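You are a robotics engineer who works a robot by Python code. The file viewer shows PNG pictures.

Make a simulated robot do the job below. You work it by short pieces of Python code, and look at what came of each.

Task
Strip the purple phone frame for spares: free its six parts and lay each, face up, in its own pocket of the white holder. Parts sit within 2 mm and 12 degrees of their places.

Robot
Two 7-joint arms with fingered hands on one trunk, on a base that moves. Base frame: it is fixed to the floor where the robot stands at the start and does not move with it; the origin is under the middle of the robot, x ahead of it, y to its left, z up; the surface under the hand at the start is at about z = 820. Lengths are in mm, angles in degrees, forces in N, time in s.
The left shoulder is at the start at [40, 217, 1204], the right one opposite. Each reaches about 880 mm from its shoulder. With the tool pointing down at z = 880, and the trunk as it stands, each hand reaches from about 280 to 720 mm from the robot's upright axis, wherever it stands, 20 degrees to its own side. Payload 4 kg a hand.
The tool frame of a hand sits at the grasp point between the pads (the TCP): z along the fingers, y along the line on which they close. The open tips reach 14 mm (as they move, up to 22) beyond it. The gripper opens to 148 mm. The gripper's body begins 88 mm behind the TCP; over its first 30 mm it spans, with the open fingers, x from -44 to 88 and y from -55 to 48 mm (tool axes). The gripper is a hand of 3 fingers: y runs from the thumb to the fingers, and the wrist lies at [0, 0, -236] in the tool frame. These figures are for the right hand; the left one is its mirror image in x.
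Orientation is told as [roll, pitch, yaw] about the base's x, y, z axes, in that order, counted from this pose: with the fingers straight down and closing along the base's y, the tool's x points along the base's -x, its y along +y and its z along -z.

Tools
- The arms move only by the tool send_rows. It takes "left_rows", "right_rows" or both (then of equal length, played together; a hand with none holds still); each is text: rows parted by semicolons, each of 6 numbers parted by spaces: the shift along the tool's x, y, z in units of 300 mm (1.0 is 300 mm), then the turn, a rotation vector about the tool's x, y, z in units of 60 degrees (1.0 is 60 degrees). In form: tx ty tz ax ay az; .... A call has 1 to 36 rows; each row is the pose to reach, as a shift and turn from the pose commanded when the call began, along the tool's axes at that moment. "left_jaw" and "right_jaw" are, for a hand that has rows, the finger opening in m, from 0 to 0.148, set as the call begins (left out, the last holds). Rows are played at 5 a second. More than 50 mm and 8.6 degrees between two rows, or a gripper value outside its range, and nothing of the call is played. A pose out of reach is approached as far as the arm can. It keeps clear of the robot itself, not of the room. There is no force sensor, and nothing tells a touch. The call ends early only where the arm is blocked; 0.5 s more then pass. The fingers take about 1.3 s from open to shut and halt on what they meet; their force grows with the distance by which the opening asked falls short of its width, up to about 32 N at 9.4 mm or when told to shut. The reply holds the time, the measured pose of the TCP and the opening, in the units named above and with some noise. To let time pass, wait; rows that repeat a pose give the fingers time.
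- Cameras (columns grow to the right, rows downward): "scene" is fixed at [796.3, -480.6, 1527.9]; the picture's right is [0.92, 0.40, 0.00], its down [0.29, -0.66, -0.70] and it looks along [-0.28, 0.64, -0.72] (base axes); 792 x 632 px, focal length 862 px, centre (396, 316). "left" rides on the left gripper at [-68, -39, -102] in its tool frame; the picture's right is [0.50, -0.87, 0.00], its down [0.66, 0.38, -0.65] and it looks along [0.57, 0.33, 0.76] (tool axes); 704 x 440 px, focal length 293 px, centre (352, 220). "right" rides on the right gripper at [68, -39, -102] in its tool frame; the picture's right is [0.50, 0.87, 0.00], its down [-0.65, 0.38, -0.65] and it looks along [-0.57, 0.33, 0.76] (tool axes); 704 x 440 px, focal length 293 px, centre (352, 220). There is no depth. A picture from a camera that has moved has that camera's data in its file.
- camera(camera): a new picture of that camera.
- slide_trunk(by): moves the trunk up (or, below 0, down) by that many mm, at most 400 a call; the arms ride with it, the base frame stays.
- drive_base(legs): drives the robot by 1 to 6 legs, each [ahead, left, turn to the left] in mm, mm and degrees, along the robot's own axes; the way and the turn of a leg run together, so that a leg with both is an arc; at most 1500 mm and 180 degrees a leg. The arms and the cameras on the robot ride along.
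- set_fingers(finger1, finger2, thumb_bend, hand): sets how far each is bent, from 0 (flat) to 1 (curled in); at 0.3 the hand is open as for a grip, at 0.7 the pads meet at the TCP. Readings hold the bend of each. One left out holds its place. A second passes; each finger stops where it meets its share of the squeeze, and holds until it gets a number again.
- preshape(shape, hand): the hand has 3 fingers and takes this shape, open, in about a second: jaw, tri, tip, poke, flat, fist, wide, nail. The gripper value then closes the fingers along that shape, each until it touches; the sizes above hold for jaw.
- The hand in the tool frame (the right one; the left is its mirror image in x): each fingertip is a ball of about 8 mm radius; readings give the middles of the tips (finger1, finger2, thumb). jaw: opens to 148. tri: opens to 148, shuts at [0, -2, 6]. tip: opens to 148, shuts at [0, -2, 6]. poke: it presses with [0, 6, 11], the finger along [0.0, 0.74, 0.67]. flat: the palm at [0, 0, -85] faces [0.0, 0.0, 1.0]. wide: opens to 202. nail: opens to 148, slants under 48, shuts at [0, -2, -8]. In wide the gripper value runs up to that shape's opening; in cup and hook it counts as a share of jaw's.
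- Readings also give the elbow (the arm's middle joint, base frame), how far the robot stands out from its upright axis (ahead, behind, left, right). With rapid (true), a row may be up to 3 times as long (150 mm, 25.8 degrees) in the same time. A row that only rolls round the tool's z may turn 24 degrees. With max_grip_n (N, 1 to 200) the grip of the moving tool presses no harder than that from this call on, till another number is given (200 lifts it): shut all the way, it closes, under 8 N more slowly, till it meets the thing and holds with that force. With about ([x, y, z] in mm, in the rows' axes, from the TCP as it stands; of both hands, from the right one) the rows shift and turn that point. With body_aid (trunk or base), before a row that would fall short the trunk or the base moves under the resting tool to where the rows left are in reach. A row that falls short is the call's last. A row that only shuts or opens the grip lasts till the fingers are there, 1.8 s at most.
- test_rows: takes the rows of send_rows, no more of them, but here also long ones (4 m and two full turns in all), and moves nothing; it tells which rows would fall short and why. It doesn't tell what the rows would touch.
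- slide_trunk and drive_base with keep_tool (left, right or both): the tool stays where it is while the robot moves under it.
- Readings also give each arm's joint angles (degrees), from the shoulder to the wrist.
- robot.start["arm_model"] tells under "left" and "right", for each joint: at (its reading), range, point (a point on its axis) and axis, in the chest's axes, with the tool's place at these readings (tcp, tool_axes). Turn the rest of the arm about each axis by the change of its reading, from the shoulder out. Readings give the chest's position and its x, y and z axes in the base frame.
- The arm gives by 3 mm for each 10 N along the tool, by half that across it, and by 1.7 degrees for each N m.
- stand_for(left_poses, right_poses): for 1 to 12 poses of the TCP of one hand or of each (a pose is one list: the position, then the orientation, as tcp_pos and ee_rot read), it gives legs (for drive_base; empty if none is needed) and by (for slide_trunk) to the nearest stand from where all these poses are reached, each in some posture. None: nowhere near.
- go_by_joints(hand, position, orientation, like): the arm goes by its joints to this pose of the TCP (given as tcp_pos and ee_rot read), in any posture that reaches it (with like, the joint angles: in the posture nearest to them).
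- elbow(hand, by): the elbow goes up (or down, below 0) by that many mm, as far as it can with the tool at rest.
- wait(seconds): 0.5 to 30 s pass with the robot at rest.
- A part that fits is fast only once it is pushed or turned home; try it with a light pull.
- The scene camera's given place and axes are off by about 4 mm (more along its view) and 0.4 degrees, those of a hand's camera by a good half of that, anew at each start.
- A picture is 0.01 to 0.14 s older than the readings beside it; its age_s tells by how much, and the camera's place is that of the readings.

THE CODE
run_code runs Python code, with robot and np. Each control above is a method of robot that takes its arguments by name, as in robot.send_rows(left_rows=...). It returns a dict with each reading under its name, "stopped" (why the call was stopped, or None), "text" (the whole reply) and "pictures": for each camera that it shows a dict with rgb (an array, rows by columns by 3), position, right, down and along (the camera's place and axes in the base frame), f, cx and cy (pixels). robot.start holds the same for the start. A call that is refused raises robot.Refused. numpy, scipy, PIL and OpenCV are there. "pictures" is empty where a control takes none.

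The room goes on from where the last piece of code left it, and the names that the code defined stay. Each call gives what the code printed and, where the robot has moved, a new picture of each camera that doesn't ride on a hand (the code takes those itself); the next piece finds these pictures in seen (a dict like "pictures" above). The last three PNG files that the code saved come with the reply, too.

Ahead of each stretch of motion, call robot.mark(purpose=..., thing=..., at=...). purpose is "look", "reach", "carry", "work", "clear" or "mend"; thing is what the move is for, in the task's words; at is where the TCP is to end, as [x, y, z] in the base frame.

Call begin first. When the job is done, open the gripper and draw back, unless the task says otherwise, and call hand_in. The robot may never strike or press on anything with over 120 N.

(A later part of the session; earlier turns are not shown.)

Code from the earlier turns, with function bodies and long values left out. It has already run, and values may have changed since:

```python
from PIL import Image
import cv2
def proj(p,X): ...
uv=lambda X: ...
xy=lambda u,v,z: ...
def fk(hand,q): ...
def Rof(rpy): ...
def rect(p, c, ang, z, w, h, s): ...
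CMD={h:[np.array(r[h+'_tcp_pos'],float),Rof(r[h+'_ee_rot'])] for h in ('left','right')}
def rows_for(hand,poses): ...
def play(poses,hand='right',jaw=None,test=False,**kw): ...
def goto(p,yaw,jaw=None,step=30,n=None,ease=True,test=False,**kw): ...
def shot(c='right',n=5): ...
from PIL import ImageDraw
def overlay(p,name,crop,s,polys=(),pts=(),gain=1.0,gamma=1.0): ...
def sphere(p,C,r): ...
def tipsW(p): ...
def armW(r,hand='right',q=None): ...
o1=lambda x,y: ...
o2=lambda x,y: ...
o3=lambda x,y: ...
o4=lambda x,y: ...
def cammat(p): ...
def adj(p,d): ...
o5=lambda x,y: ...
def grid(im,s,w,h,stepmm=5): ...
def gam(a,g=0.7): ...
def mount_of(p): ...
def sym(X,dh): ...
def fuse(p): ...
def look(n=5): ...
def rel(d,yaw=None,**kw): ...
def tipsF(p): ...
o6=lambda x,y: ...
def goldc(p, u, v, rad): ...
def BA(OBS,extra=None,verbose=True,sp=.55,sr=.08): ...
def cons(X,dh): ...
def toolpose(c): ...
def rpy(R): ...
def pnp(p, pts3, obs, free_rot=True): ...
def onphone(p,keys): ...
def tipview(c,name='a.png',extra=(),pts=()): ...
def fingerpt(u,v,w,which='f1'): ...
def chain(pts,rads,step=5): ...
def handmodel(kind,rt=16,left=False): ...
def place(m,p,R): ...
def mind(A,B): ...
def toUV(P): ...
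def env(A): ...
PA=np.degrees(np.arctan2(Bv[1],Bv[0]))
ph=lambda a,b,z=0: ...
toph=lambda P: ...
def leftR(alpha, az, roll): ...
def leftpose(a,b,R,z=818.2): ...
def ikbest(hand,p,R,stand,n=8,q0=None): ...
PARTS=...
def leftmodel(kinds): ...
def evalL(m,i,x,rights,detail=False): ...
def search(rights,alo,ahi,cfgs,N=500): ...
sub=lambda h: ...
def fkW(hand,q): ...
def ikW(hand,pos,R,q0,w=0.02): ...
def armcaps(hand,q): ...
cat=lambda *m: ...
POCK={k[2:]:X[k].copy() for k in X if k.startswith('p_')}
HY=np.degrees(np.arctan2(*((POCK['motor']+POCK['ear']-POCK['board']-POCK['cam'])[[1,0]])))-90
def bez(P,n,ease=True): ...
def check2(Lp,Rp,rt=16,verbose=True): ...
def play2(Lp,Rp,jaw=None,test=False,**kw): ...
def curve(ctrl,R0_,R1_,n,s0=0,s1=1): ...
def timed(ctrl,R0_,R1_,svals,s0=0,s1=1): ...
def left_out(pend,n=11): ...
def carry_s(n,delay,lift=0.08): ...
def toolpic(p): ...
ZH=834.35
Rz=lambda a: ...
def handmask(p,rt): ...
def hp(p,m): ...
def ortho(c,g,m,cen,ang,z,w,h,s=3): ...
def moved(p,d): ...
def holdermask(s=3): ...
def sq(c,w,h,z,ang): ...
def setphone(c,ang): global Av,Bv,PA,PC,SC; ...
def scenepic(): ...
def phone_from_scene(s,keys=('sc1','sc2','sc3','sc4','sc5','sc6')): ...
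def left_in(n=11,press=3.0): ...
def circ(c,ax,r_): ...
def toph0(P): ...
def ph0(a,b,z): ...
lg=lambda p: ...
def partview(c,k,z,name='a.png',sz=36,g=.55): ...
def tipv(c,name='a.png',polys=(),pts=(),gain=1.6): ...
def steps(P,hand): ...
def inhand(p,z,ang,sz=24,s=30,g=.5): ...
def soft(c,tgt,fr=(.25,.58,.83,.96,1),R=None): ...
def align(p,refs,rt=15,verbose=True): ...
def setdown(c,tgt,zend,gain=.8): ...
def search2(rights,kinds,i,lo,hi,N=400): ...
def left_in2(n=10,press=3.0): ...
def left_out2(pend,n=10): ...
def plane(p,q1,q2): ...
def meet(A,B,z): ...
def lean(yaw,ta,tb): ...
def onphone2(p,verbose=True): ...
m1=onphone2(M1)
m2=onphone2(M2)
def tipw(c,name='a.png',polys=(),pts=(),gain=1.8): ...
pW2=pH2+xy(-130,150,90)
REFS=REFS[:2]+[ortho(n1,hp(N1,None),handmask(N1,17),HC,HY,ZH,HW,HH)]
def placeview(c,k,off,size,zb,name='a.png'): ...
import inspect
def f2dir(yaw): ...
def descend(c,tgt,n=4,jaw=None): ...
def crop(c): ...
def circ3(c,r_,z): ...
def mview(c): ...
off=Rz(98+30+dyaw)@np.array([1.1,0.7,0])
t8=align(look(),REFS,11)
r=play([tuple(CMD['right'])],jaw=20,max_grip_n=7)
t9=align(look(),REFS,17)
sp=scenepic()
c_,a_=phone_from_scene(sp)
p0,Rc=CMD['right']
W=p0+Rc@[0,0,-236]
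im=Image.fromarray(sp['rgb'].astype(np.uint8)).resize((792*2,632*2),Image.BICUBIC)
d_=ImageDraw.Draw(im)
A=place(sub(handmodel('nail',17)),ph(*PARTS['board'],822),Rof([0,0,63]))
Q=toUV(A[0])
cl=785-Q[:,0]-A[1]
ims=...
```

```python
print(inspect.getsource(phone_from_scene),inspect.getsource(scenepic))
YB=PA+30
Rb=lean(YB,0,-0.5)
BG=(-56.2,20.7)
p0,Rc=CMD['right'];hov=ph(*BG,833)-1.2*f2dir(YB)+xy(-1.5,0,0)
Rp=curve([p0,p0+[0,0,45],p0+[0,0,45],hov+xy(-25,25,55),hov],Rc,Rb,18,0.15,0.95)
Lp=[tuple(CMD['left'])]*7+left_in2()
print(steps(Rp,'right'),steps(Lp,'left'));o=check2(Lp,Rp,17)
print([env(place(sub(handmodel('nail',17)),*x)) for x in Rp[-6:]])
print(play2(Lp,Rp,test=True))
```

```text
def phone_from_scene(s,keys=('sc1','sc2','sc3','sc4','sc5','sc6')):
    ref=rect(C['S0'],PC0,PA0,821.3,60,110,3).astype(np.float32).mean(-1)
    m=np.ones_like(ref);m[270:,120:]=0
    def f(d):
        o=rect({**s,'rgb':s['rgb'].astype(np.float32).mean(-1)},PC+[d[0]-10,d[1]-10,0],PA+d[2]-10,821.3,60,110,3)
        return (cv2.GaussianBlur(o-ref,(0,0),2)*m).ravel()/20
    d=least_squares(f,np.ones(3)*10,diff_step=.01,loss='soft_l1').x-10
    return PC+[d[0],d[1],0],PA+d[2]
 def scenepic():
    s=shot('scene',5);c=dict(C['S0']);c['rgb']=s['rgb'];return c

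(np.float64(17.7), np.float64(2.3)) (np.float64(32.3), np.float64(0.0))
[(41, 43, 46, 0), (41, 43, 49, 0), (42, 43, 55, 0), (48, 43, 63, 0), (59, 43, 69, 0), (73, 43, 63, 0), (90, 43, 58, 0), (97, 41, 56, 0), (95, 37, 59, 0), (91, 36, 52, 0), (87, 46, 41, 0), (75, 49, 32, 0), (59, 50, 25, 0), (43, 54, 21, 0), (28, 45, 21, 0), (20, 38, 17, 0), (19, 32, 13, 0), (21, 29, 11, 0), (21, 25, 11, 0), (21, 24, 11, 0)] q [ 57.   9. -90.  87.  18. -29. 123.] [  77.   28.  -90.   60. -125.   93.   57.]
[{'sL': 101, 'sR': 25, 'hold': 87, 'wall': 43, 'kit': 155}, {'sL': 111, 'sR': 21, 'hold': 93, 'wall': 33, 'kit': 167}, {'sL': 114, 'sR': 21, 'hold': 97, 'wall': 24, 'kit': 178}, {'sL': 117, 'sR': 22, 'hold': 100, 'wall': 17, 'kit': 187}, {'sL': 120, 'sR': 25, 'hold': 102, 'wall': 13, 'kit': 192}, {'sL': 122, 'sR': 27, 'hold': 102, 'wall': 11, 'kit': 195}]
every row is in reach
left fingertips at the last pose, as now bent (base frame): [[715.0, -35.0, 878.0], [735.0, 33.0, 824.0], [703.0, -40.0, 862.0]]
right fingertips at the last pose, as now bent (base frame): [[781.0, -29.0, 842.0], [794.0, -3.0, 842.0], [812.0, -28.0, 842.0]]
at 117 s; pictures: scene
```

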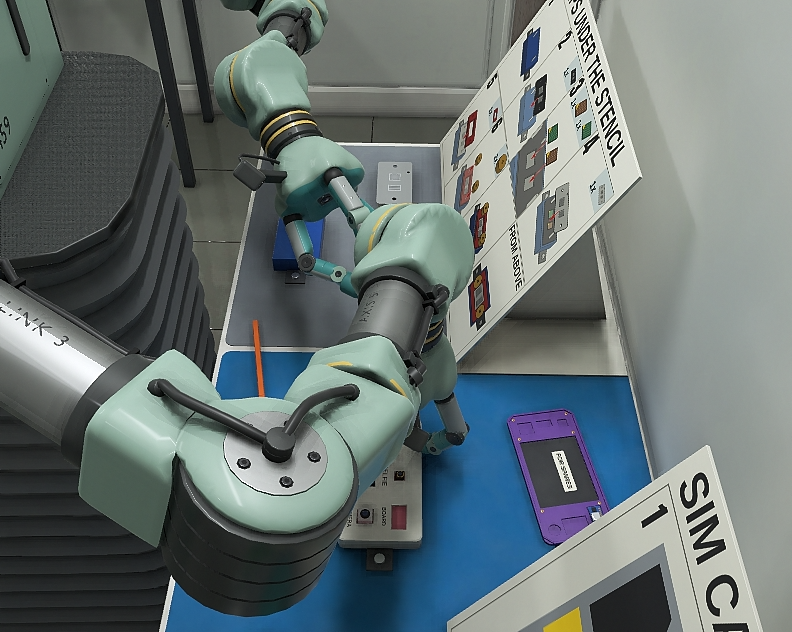

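```python
robot.mark(purpose='reach',thing='board (left finger holds the phone frame down)',at=[float(x) for x in ph(*BG,822.5)])
r=play2(Lp,Rp)
print(r['right_tcp_pos'],CMD['right'][0],r['left_tcp_pos'],CMD['left'][0],r['right_opening'],r['right_ee_rot'])
U1=look();u1=onphone2(U1);partview(u1,'board',(822.0,824.4))
Image.fromarray(cv2.resize(gam(u1['rgb'],.6),None,fx=2,fy=2,interpolation=cv2.INTER_CUBIC)).save('b.png')
```

```text
[794.9, -20.0, 833.9] [797.  -20.1 833. ] [707.1, -29.8, 873.6] [706.3 -29.7 868.9] 18.6 [0.0, -0.5, 63.3]
['l1', 'l2', 'l4', 'sc2', 'sc4', 'sc6'] d [ 0.5  -0.33 -0.42  0.57] T [795.27 -20.25 833.23] ph [-56.11  17.1  833.23] res 1.76
at 122 s; pictures: scene, a.png, b.png
```

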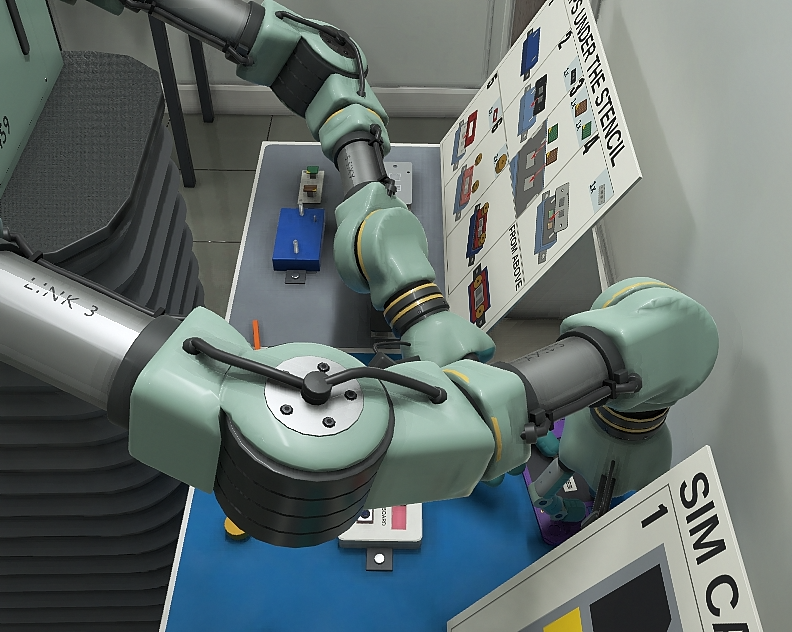

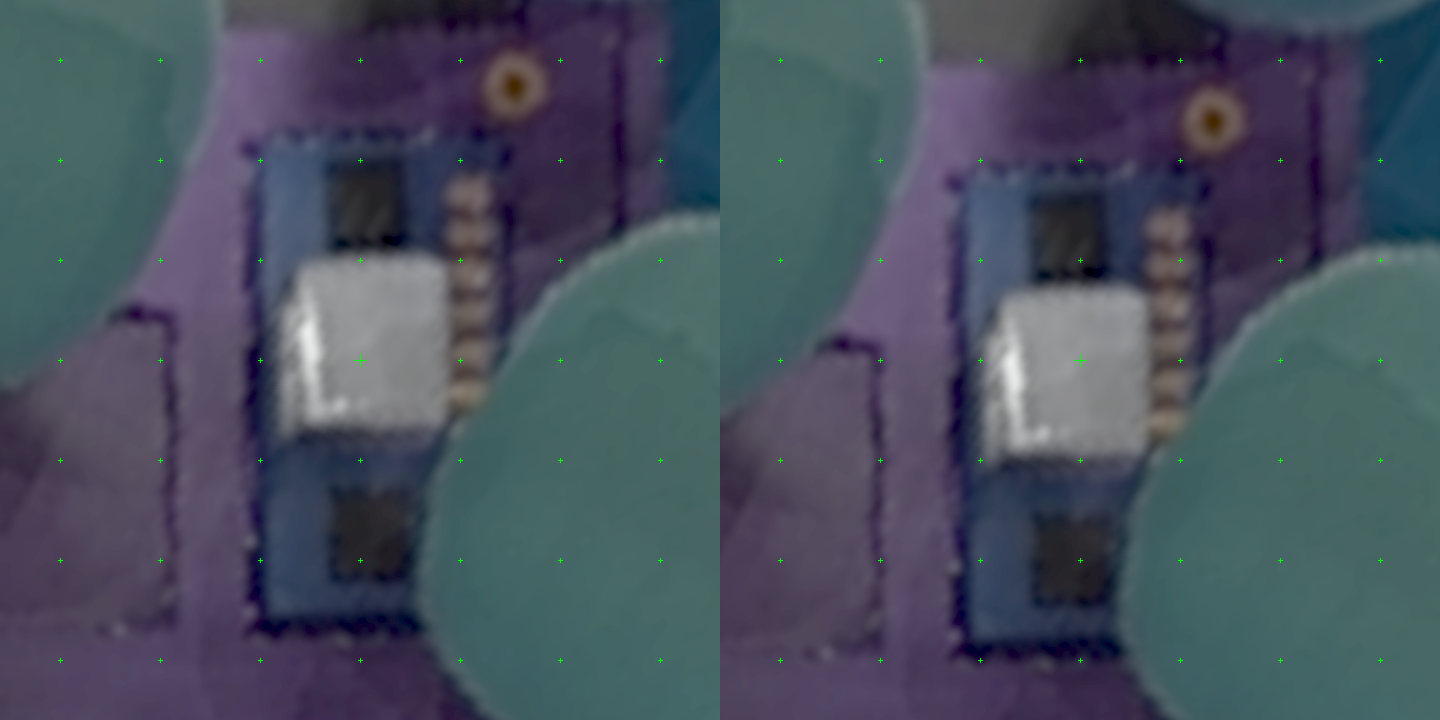

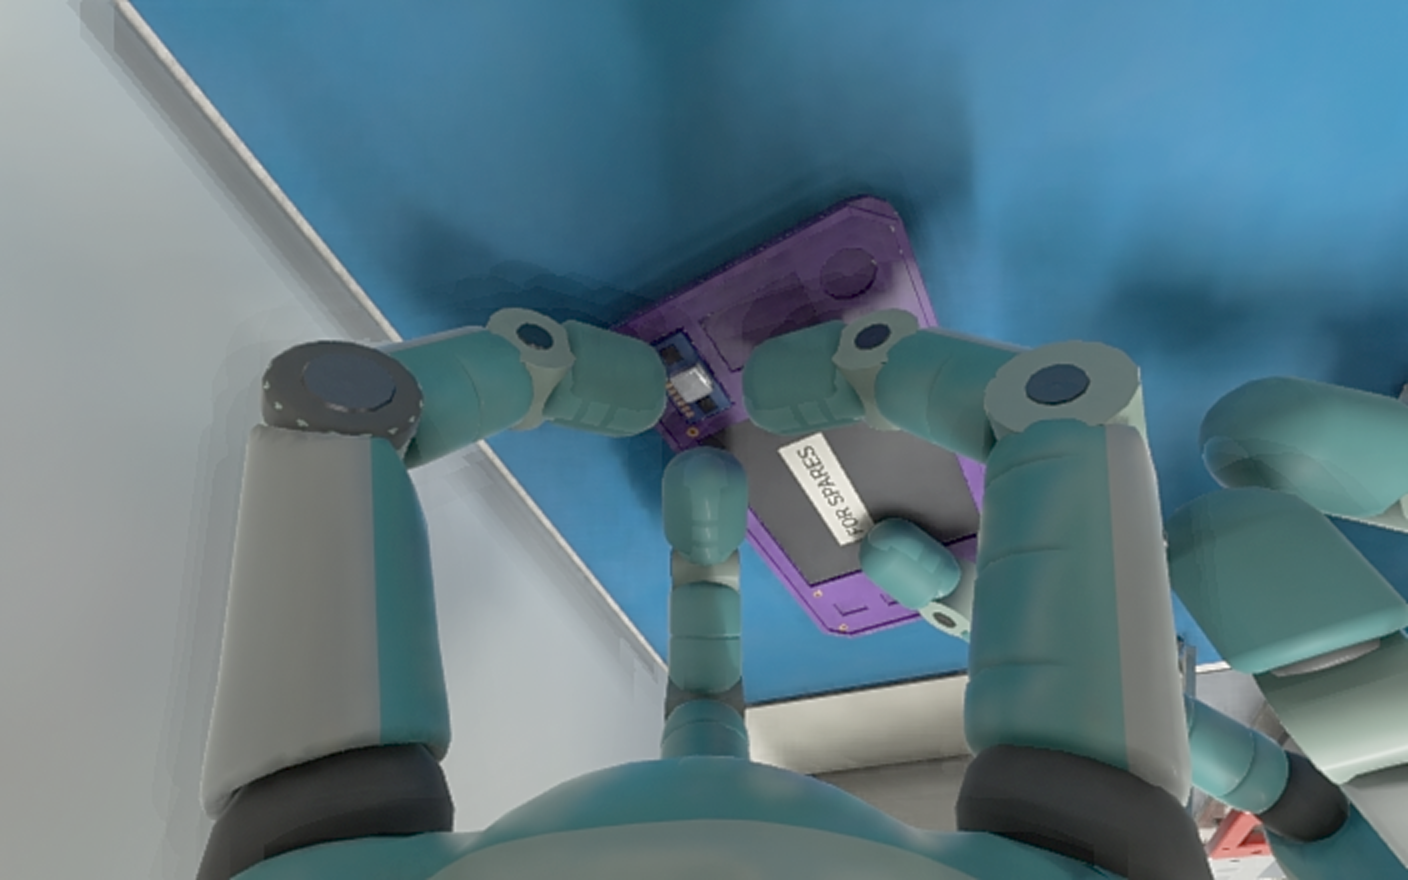

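```python
BG=(-57.1,21.1)
r=descend(u1,ph(*BG,822.3)-1.2*f2dir(YB),jaw=15)
print(r['right_tcp_pos'],CMD['right'][0],r['right_opening'],r['right_fingertips'],r['right_ee_rot'])
U2=look();u2=onphone2(U2);partview(u2,'board',(822.0,824.6),name='b.png');tipw(u2)
print(np.round(u2['tips'],1),np.round(u2['tcp'],1))
```

```text
[800.6, -19.9, 823.0] [801.  -20.  822.1] 14.9 [[14.7, 8.1, -7.3], [-13.3, 7.5, -8.7], [0.0, -14.7, -9.1]] [-0.1, -0.5, 63.3]
['l1', 'l2', 'l4'] d [-0.54 -0.55 -0.8   0.09] T [799.81 -20.2  822.37] ph [-58.55  20.94 822.37] res 0.23
[[ 14.7   8.1  -7.3]
 [-13.3   7.5  -8.7]
 [  0.  -14.7  -9.1]] [800.6 -19.9 823. ]
at 123 s; pictures: scene, b.png, a.png
```

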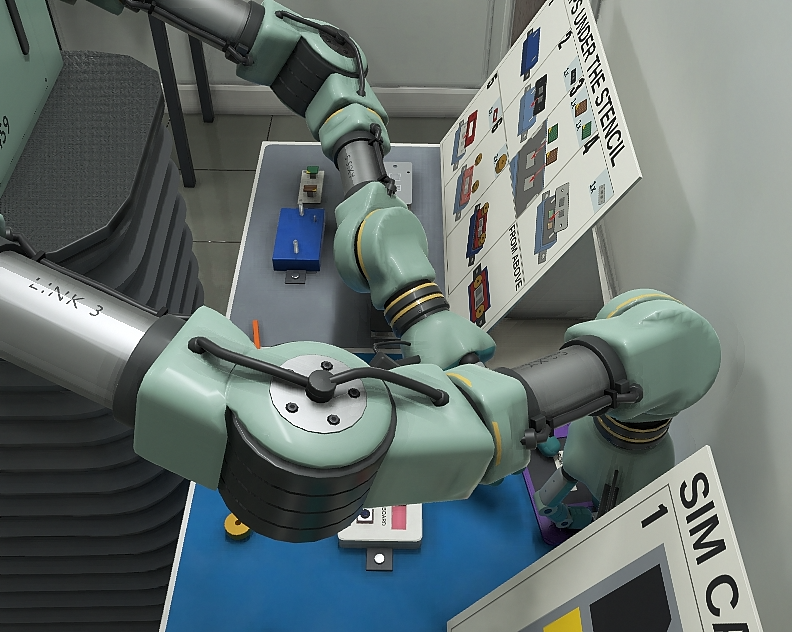

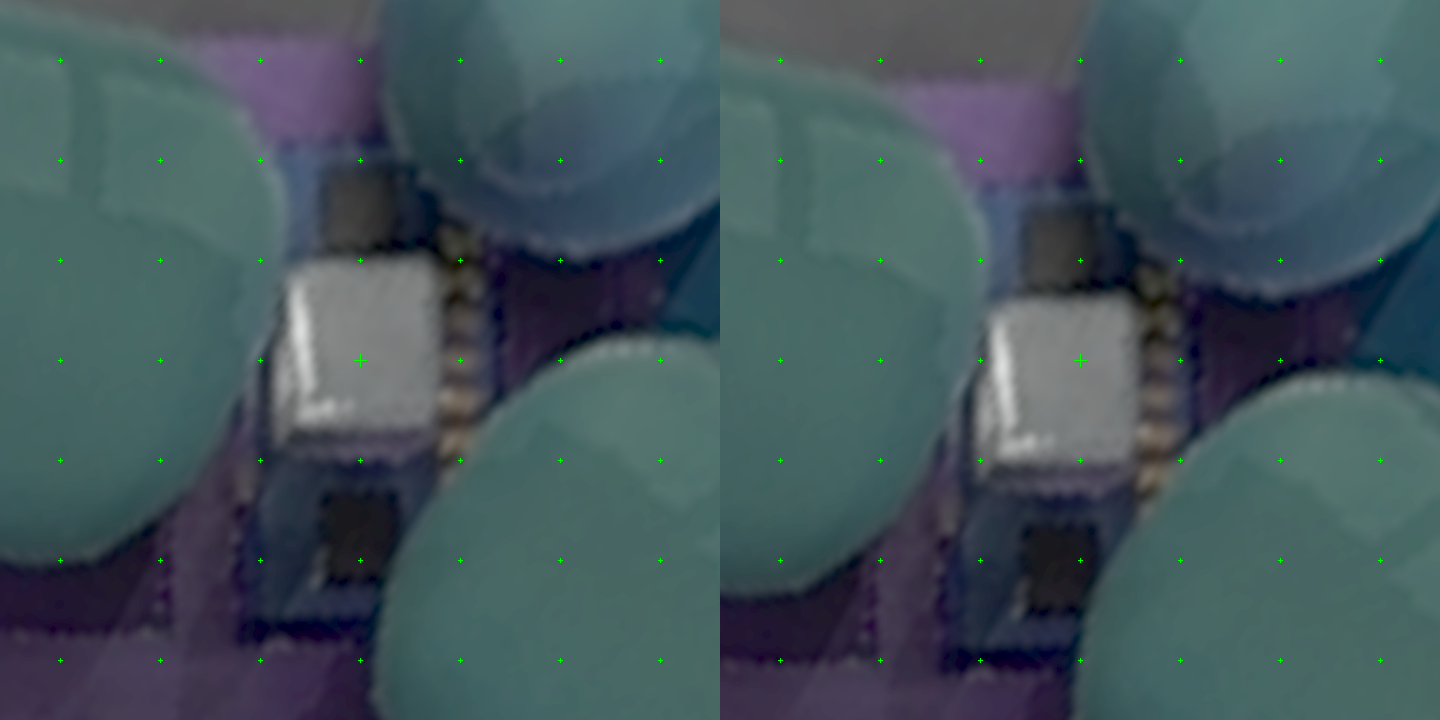

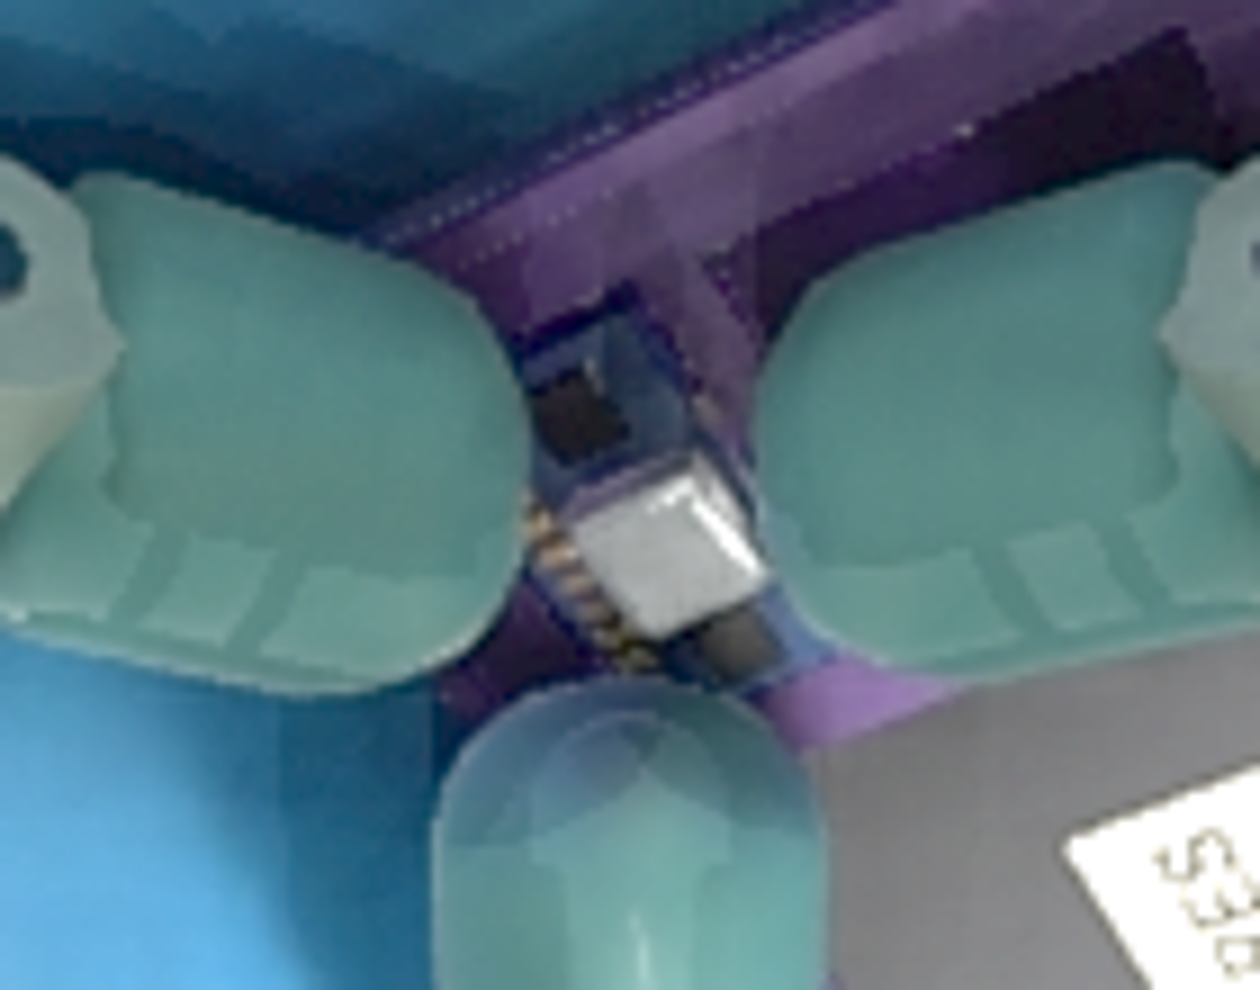

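```python
robot.mark(purpose='work',thing='board: grip its shield and pull it out of the phone frame',at=[float(x) for x in ph(*BG,832.5)])
r=play([tuple(CMD['right'])],jaw=0,max_grip_n=7)
print(r['right_tcp_pos'],CMD['right'][0],r['right_opening'],r['right_fingertips'],r['right_ee_rot'])
U3=look();u3=onphone2(U3);partview(u3,'board',(822.0,824.6),name='b.png');tipw(u3)
print(np.round(u3['tips'],1),np.round(u3['tcp'],1))
```

```text
[800.8, -21.1, 823.9] [801.  -20.  822.1] 3.4 [[10.1, 5.5, -8.0], [-9.8, 5.4, -7.5], [-0.3, -8.4, -7.5]] [-0.1, -0.5, 63.2]
['l1', 'l2', 'l4'] d [-0.08 -0.07 -0.66 -0.01] T [801.02 -20.83 822.96] ph [-59.73  21.6  822.96] res 0.18
[[10.1  5.5 -8. ]
 [-9.8  5.4 -7.5]
 [-0.3 -8.4 -7.5]] [800.8 -21.1 823.9]
at 124 s; pictures: scene, b.png, a.png
```

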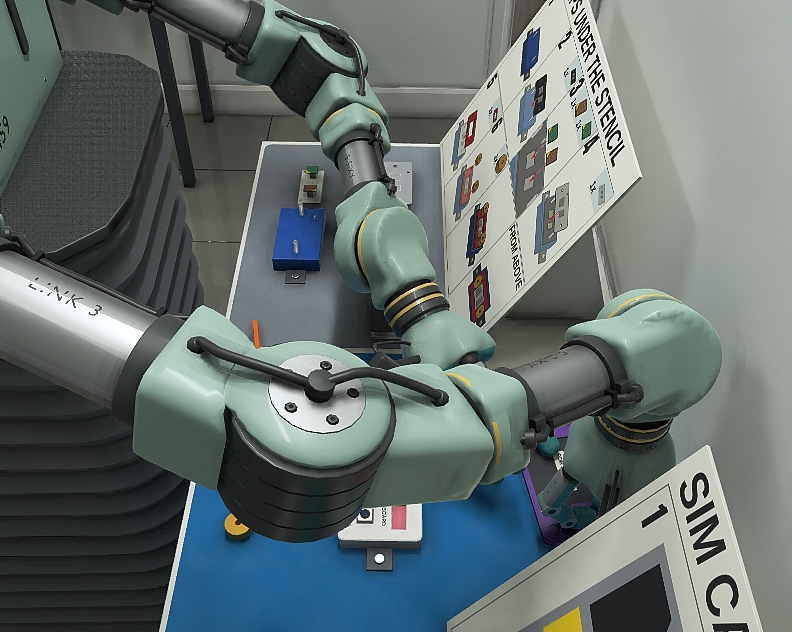

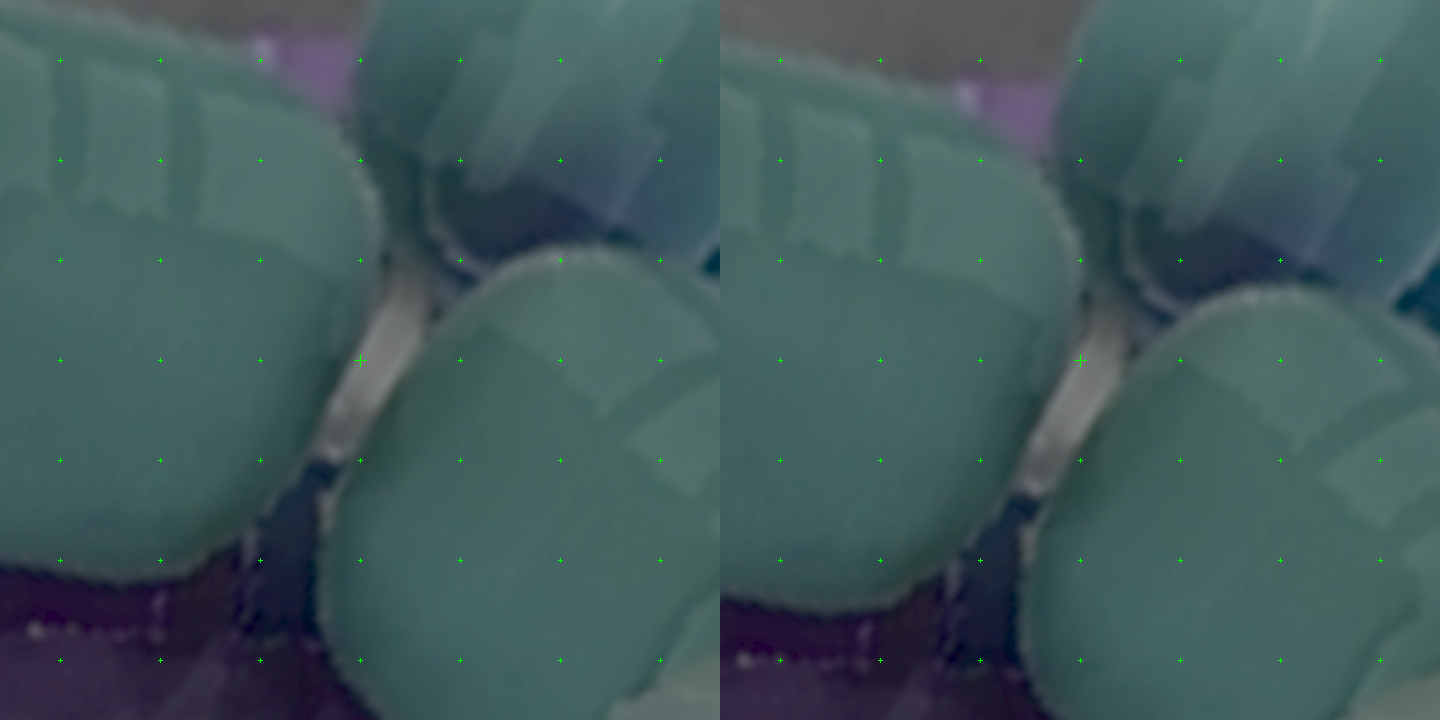

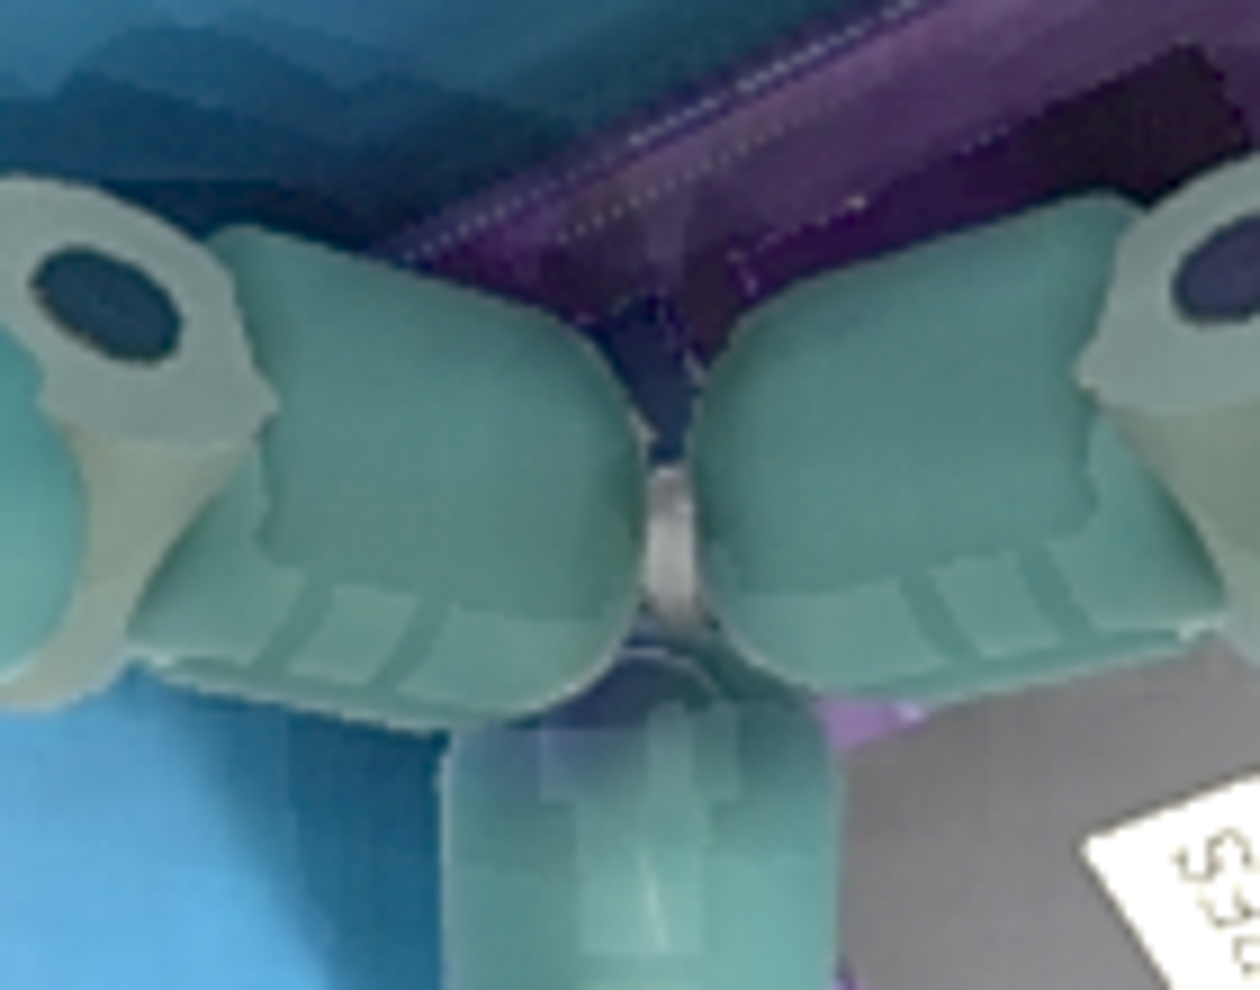

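```python
r=rel([0,0,10.5],n=5)
print(r['right_tcp_pos'],CMD['right'][0],r['right_opening'],r['right_fingertips'],r['right_ee_rot'],r['left_tcp_pos'])
U4=look();u4=onphone2(U4);tipw(u4)
Image.fromarray(cv2.resize(gam(u4['rgb'],.6),None,fx=2,fy=2,interpolation=cv2.INTER_CUBIC)).save('b.png')
```

```text
[800.6, -19.7, 833.8] [801.  -20.  832.6] 4.0 [[9.8, 4.7, -9.1], [-9.0, 4.5, -7.2], [0.1, -9.4, -9.0]] [0.0, -0.5, 63.3] [707.8, -30.1, 873.4]
['l1', 'l2', 'l4', 'sc4', 'sc5'] d [ 0.49 -2.65  0.74 -0.22] T [800.53 -22.71 834.61] ph [-61.04  20.17 834.61] res 1.35
at 126 s; pictures: scene, a.png, b.png
```

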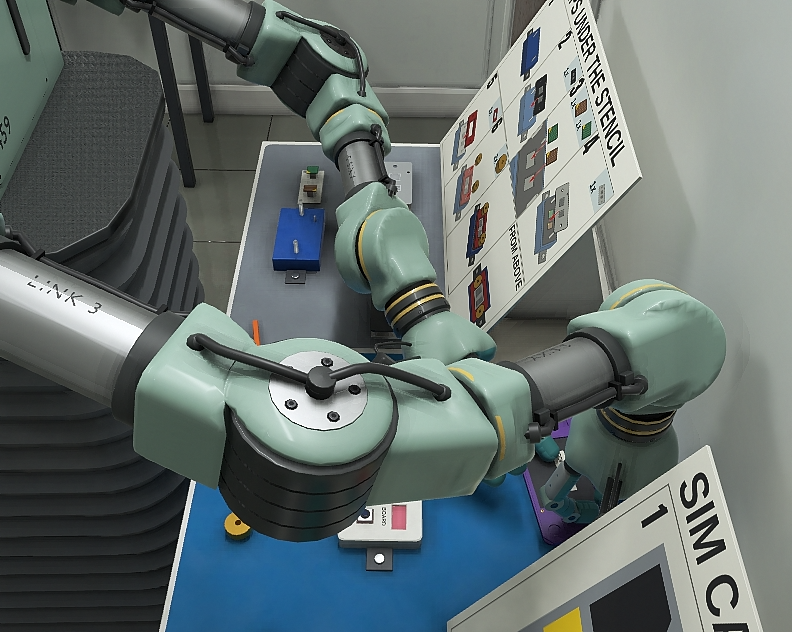

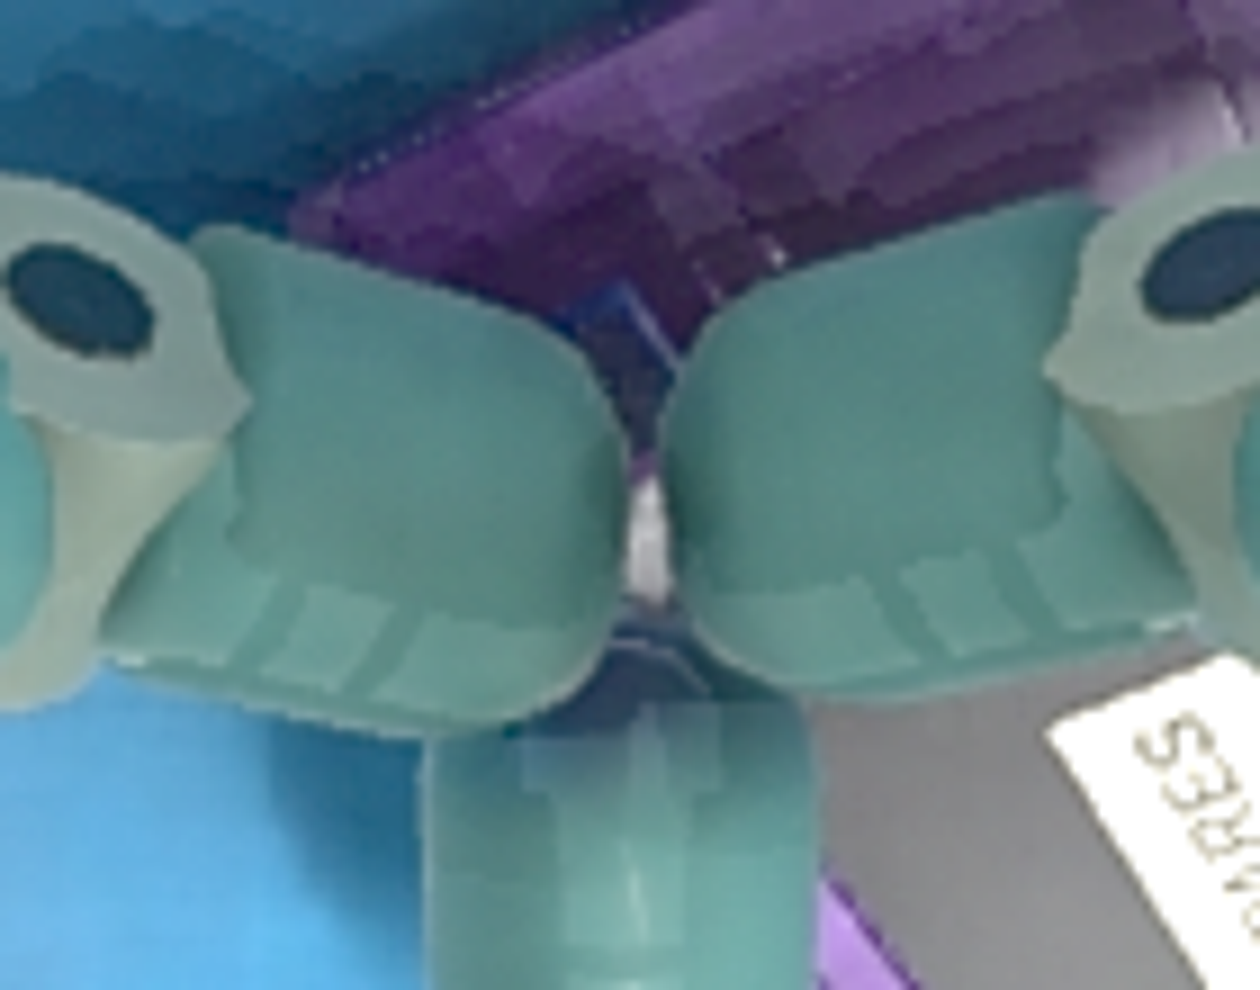

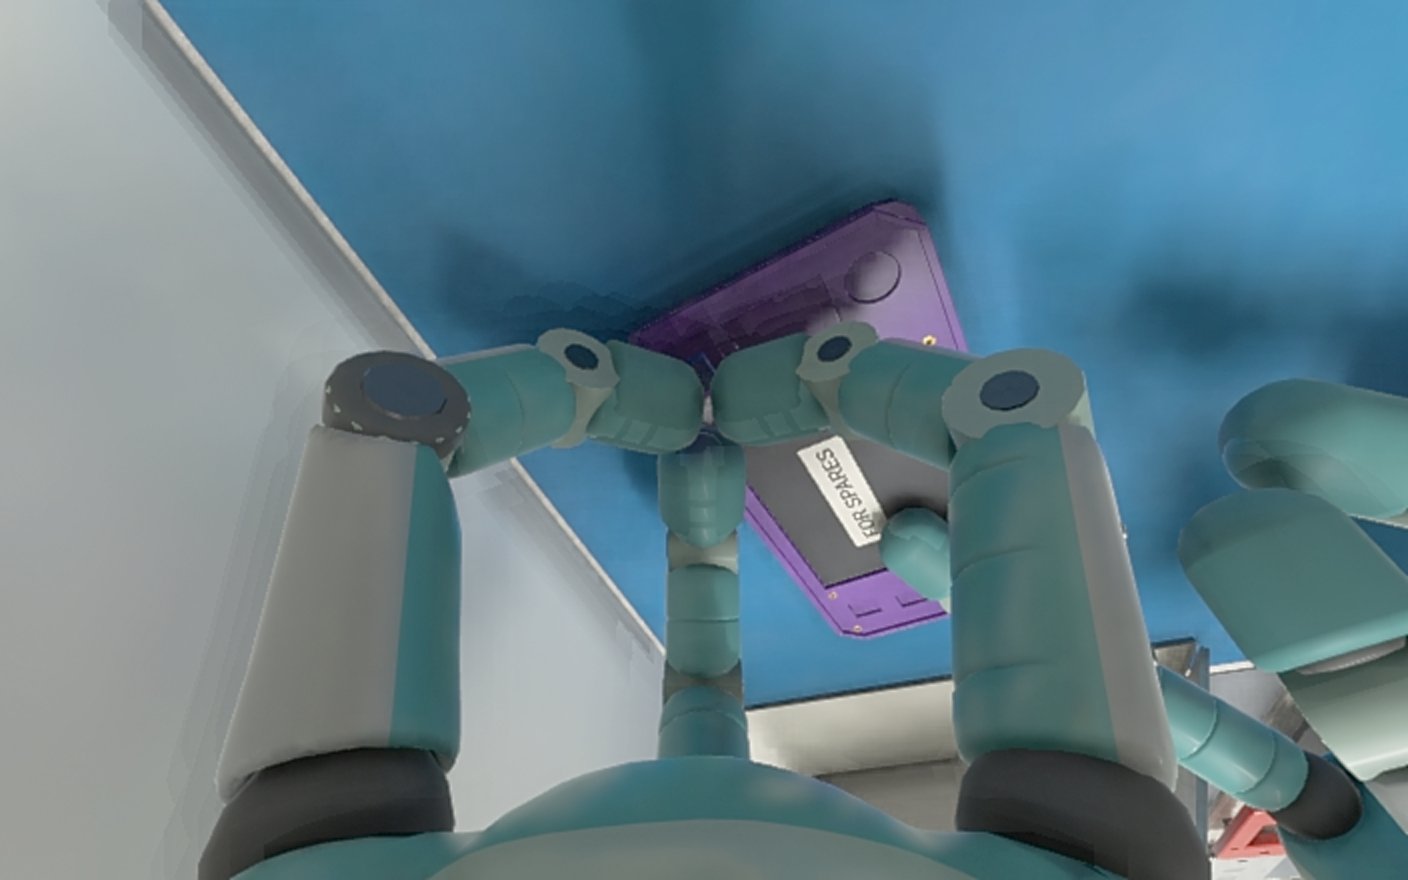

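```python
dyaw=HY-PA
p0,Rc=CMD['right']
off=Rz(HY)@np.array([0.1,1.0,0])
hov=POCK['board']-off;hov[2]=ZH+19
Lp=left_out2(pW2)
Rp=timed([p0,p0+xy(-12,10,45),hov+xy(70,25,35),hov],Rc,Rz(dyaw)@Rc,carry_s(22,0.15,0.05),0.08,1)
print(steps(Rp,'right'),steps(Lp,'left'));o=check2(Lp,Rp,11)
print(play2(Lp,Rp,test=True))
print([uv(p).round() for p,_ in Rp])
```

```text
(np.float64(15.7), np.float64(0.8)) (np.float64(32.4), np.float64(0.0))
[(27, 30, 5, 0), (34, 36, 6, 0), (50, 43, 7, 0), (74, 53, 8, 0), (94, 49, 11, 0), (119, 48, 16, 0), (143, 46, 19, 0), (159, 36, 17, 0), (171, 37, 20, 0), (177, 41, 27, 0), (176, 43, 37, 0), (166, 43, 48, 0), (158, 43, 57, 0), (150, 43, 52, 0), (144, 43, 50, 0), (140, 43, 50, 0), (137, 43, 50, 0), (136, 43, 51, 0), (135, 43, 53, 0), (135, 43, 54, 0), (135, 43, 55, 0), (135, 43, 55, 0)] q [ 56.  38. -86. 136.  25. -53. 131.] [  73.   50.  -89.  114. -136.  100.   96.]
every row is in reach
left fingertips at the last pose, as now bent (base frame): [[537.0, 52.0, 971.0], [558.0, 114.0, 919.0], [525.0, 47.0, 955.0]]
right fingertips at the last pose, as now bent (base frame): [[622.0, -106.0, 863.0], [634.0, -90.0, 863.0], [640.0, -106.0, 864.0]]
[array([ 730., -330.,  834.]), array([ 729., -329.,  836.]), array([ 728., -329.,  838.]), array([ 727., -328.,  840.]), array([ 724., -327.,  845.]), array([ 719., -326.,  850.]), array([ 712., -325.,  856.]), array([ 703., -324.,  861.]), array([ 691., -323.,  866.]), array([ 678., -322.,  870.]), array([ 663., -322.,  872.]), array([ 648., -322.,  874.]), array([ 632., -323.,  874.]), array([ 617., -324.,  873.]), array([ 602., -326.,  871.]), array([ 588., -328.,  869.]), array([ 576., -331.,  865.]), array([ 565., -333.,  862.]), array([ 557., -336.,  859.]), array([ 550., -338.,  856.]), array([ 546.,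 -339.,  854.]), array([ 545., -340.,  853.])]
at 126 s; pictures: scene
```

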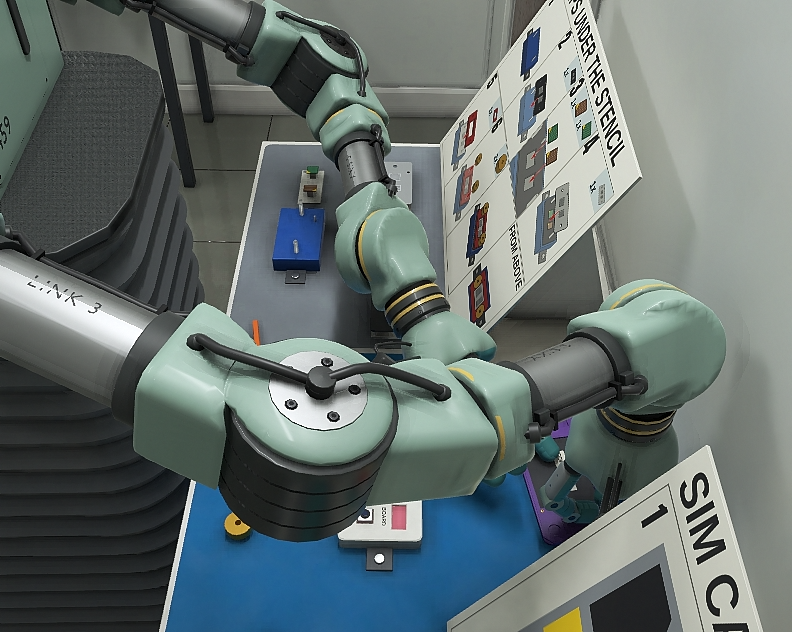

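```python
robot.mark(purpose='carry',thing='board',at=[float(hov[0]),float(hov[1]),835.6])
r=play2(Lp,Rp)
print(r['right_tcp_pos'],CMD['right'][0],r['right_opening'],r['right_ee_rot'])
v1=align(look(),REFS,11)
placeview(v1,'board',off,(12,24),-1.0)
ims=[grid(gam(rect(v1,v1['T'],HY,v1['T'][2]+zz,30,36,20),.55),20,30,36) for zz in (-1.0,-2.5)]
Image.fromarray(np.hstack(ims)).save('b.png')
print(uv(v1['T']+off)-uv(POCK['board']))
```

```text
[633.0, -99.9, 855.3] [ 634.2 -100.8  853.4] 3.7 [-0.2, -0.3, 53.1]
coarse [-0.4 -0.9  0.   0. ]
align [ 0.03  0.14 -0.33  0.03] T [ 633.23 -100.89  854.46] corr [0.87, 0.94, 0.84] [2045, 718, 855]
[-0.9  0.3 20.1]
at 131 s; pictures: scene, a.png, b.png
```

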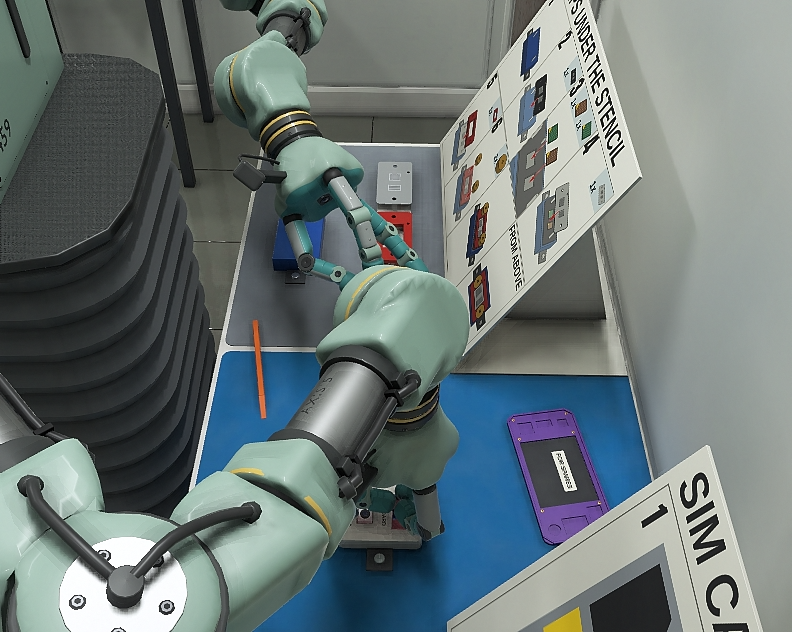

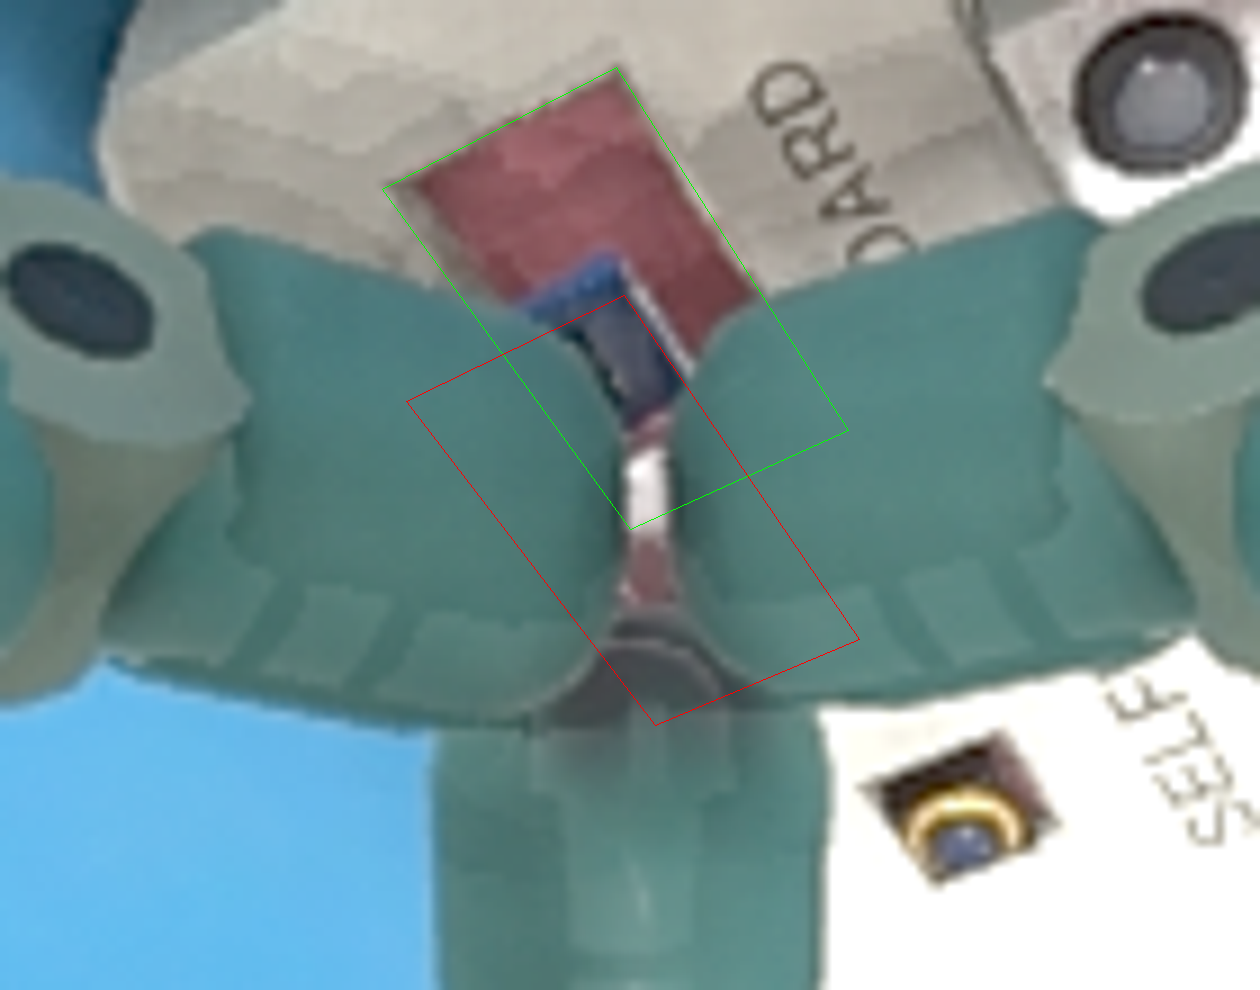

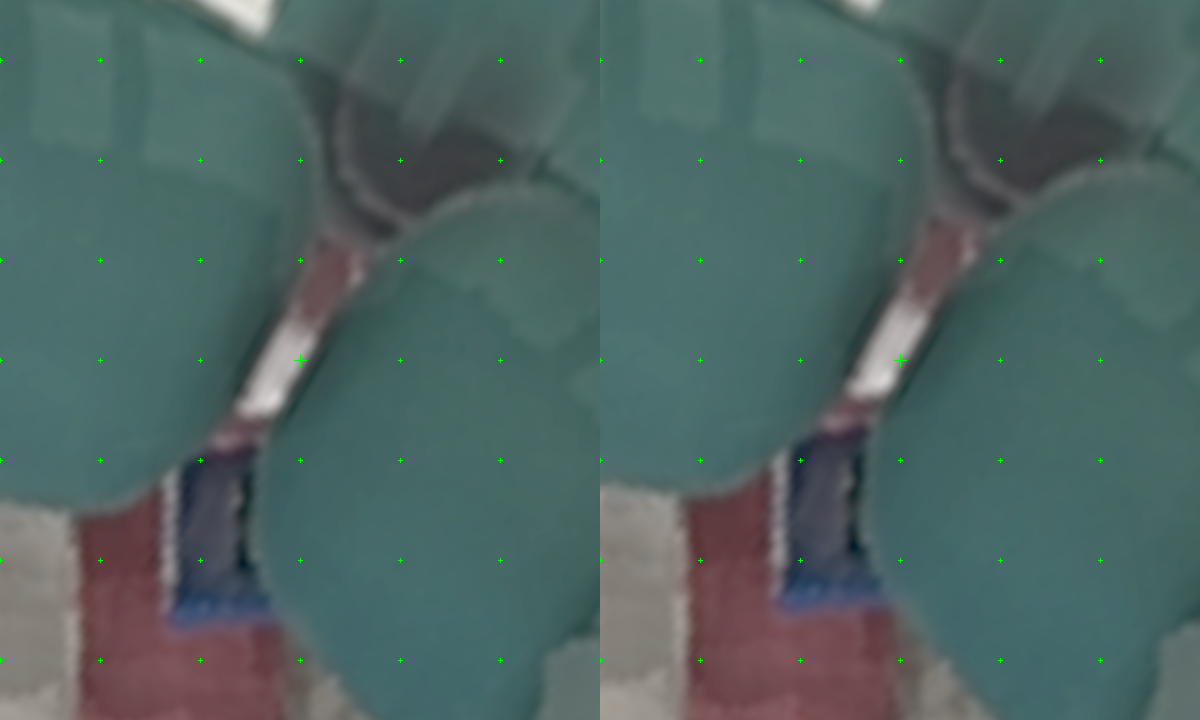

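```python
def crop2(c,g=.6): return cv2.resize(gam(c['rgb'][165:230,330:375],g),None,fx=14,fy=14,interpolation=cv2.INTER_CUBIC)
V1b=fuse(shot('right',12))
Image.fromarray(np.hstack([crop2(u3,.5),crop2(u4,.5),crop2(V1b,.7)])).save('a.png')
L9=fuse(shot('left',10));u_,v_=proj(L9,v1['T']);print(u_,v_,np.linalg.norm(L9['position']-v1['T']),L9['position']-v1['T'])
Image.fromarray(cv2.resize(gam(L9['rgb'],.7),None,fx=2,fy=2,interpolation=cv2.INTER_CUBIC)).save('b.png')
sp=scenepic();u_,v_=proj(sp,v1['T']);x0,y0=int(u_)-45,int(v_)-40
Image.fromarray(cv2.resize(gam(sp['rgb'][y0:y0+80,x0:x0+90],.6),None,fx=11,fy=11,interpolation=cv2.INTER_CUBIC)).save('c.png')
print(V1b['open'],V1b['tips'])
```

```text
317.60430412283915 28.99178452683074 200.3729040367677 [-109.5   39.3  163.2]
3.7 [[ 9.2  5.7 -6.9]
 [-8.3  5.2 -8.6]
 [-0.4 -9.4 -7.7]]
at 131 s; pictures: a.png, b.png, c.png
```

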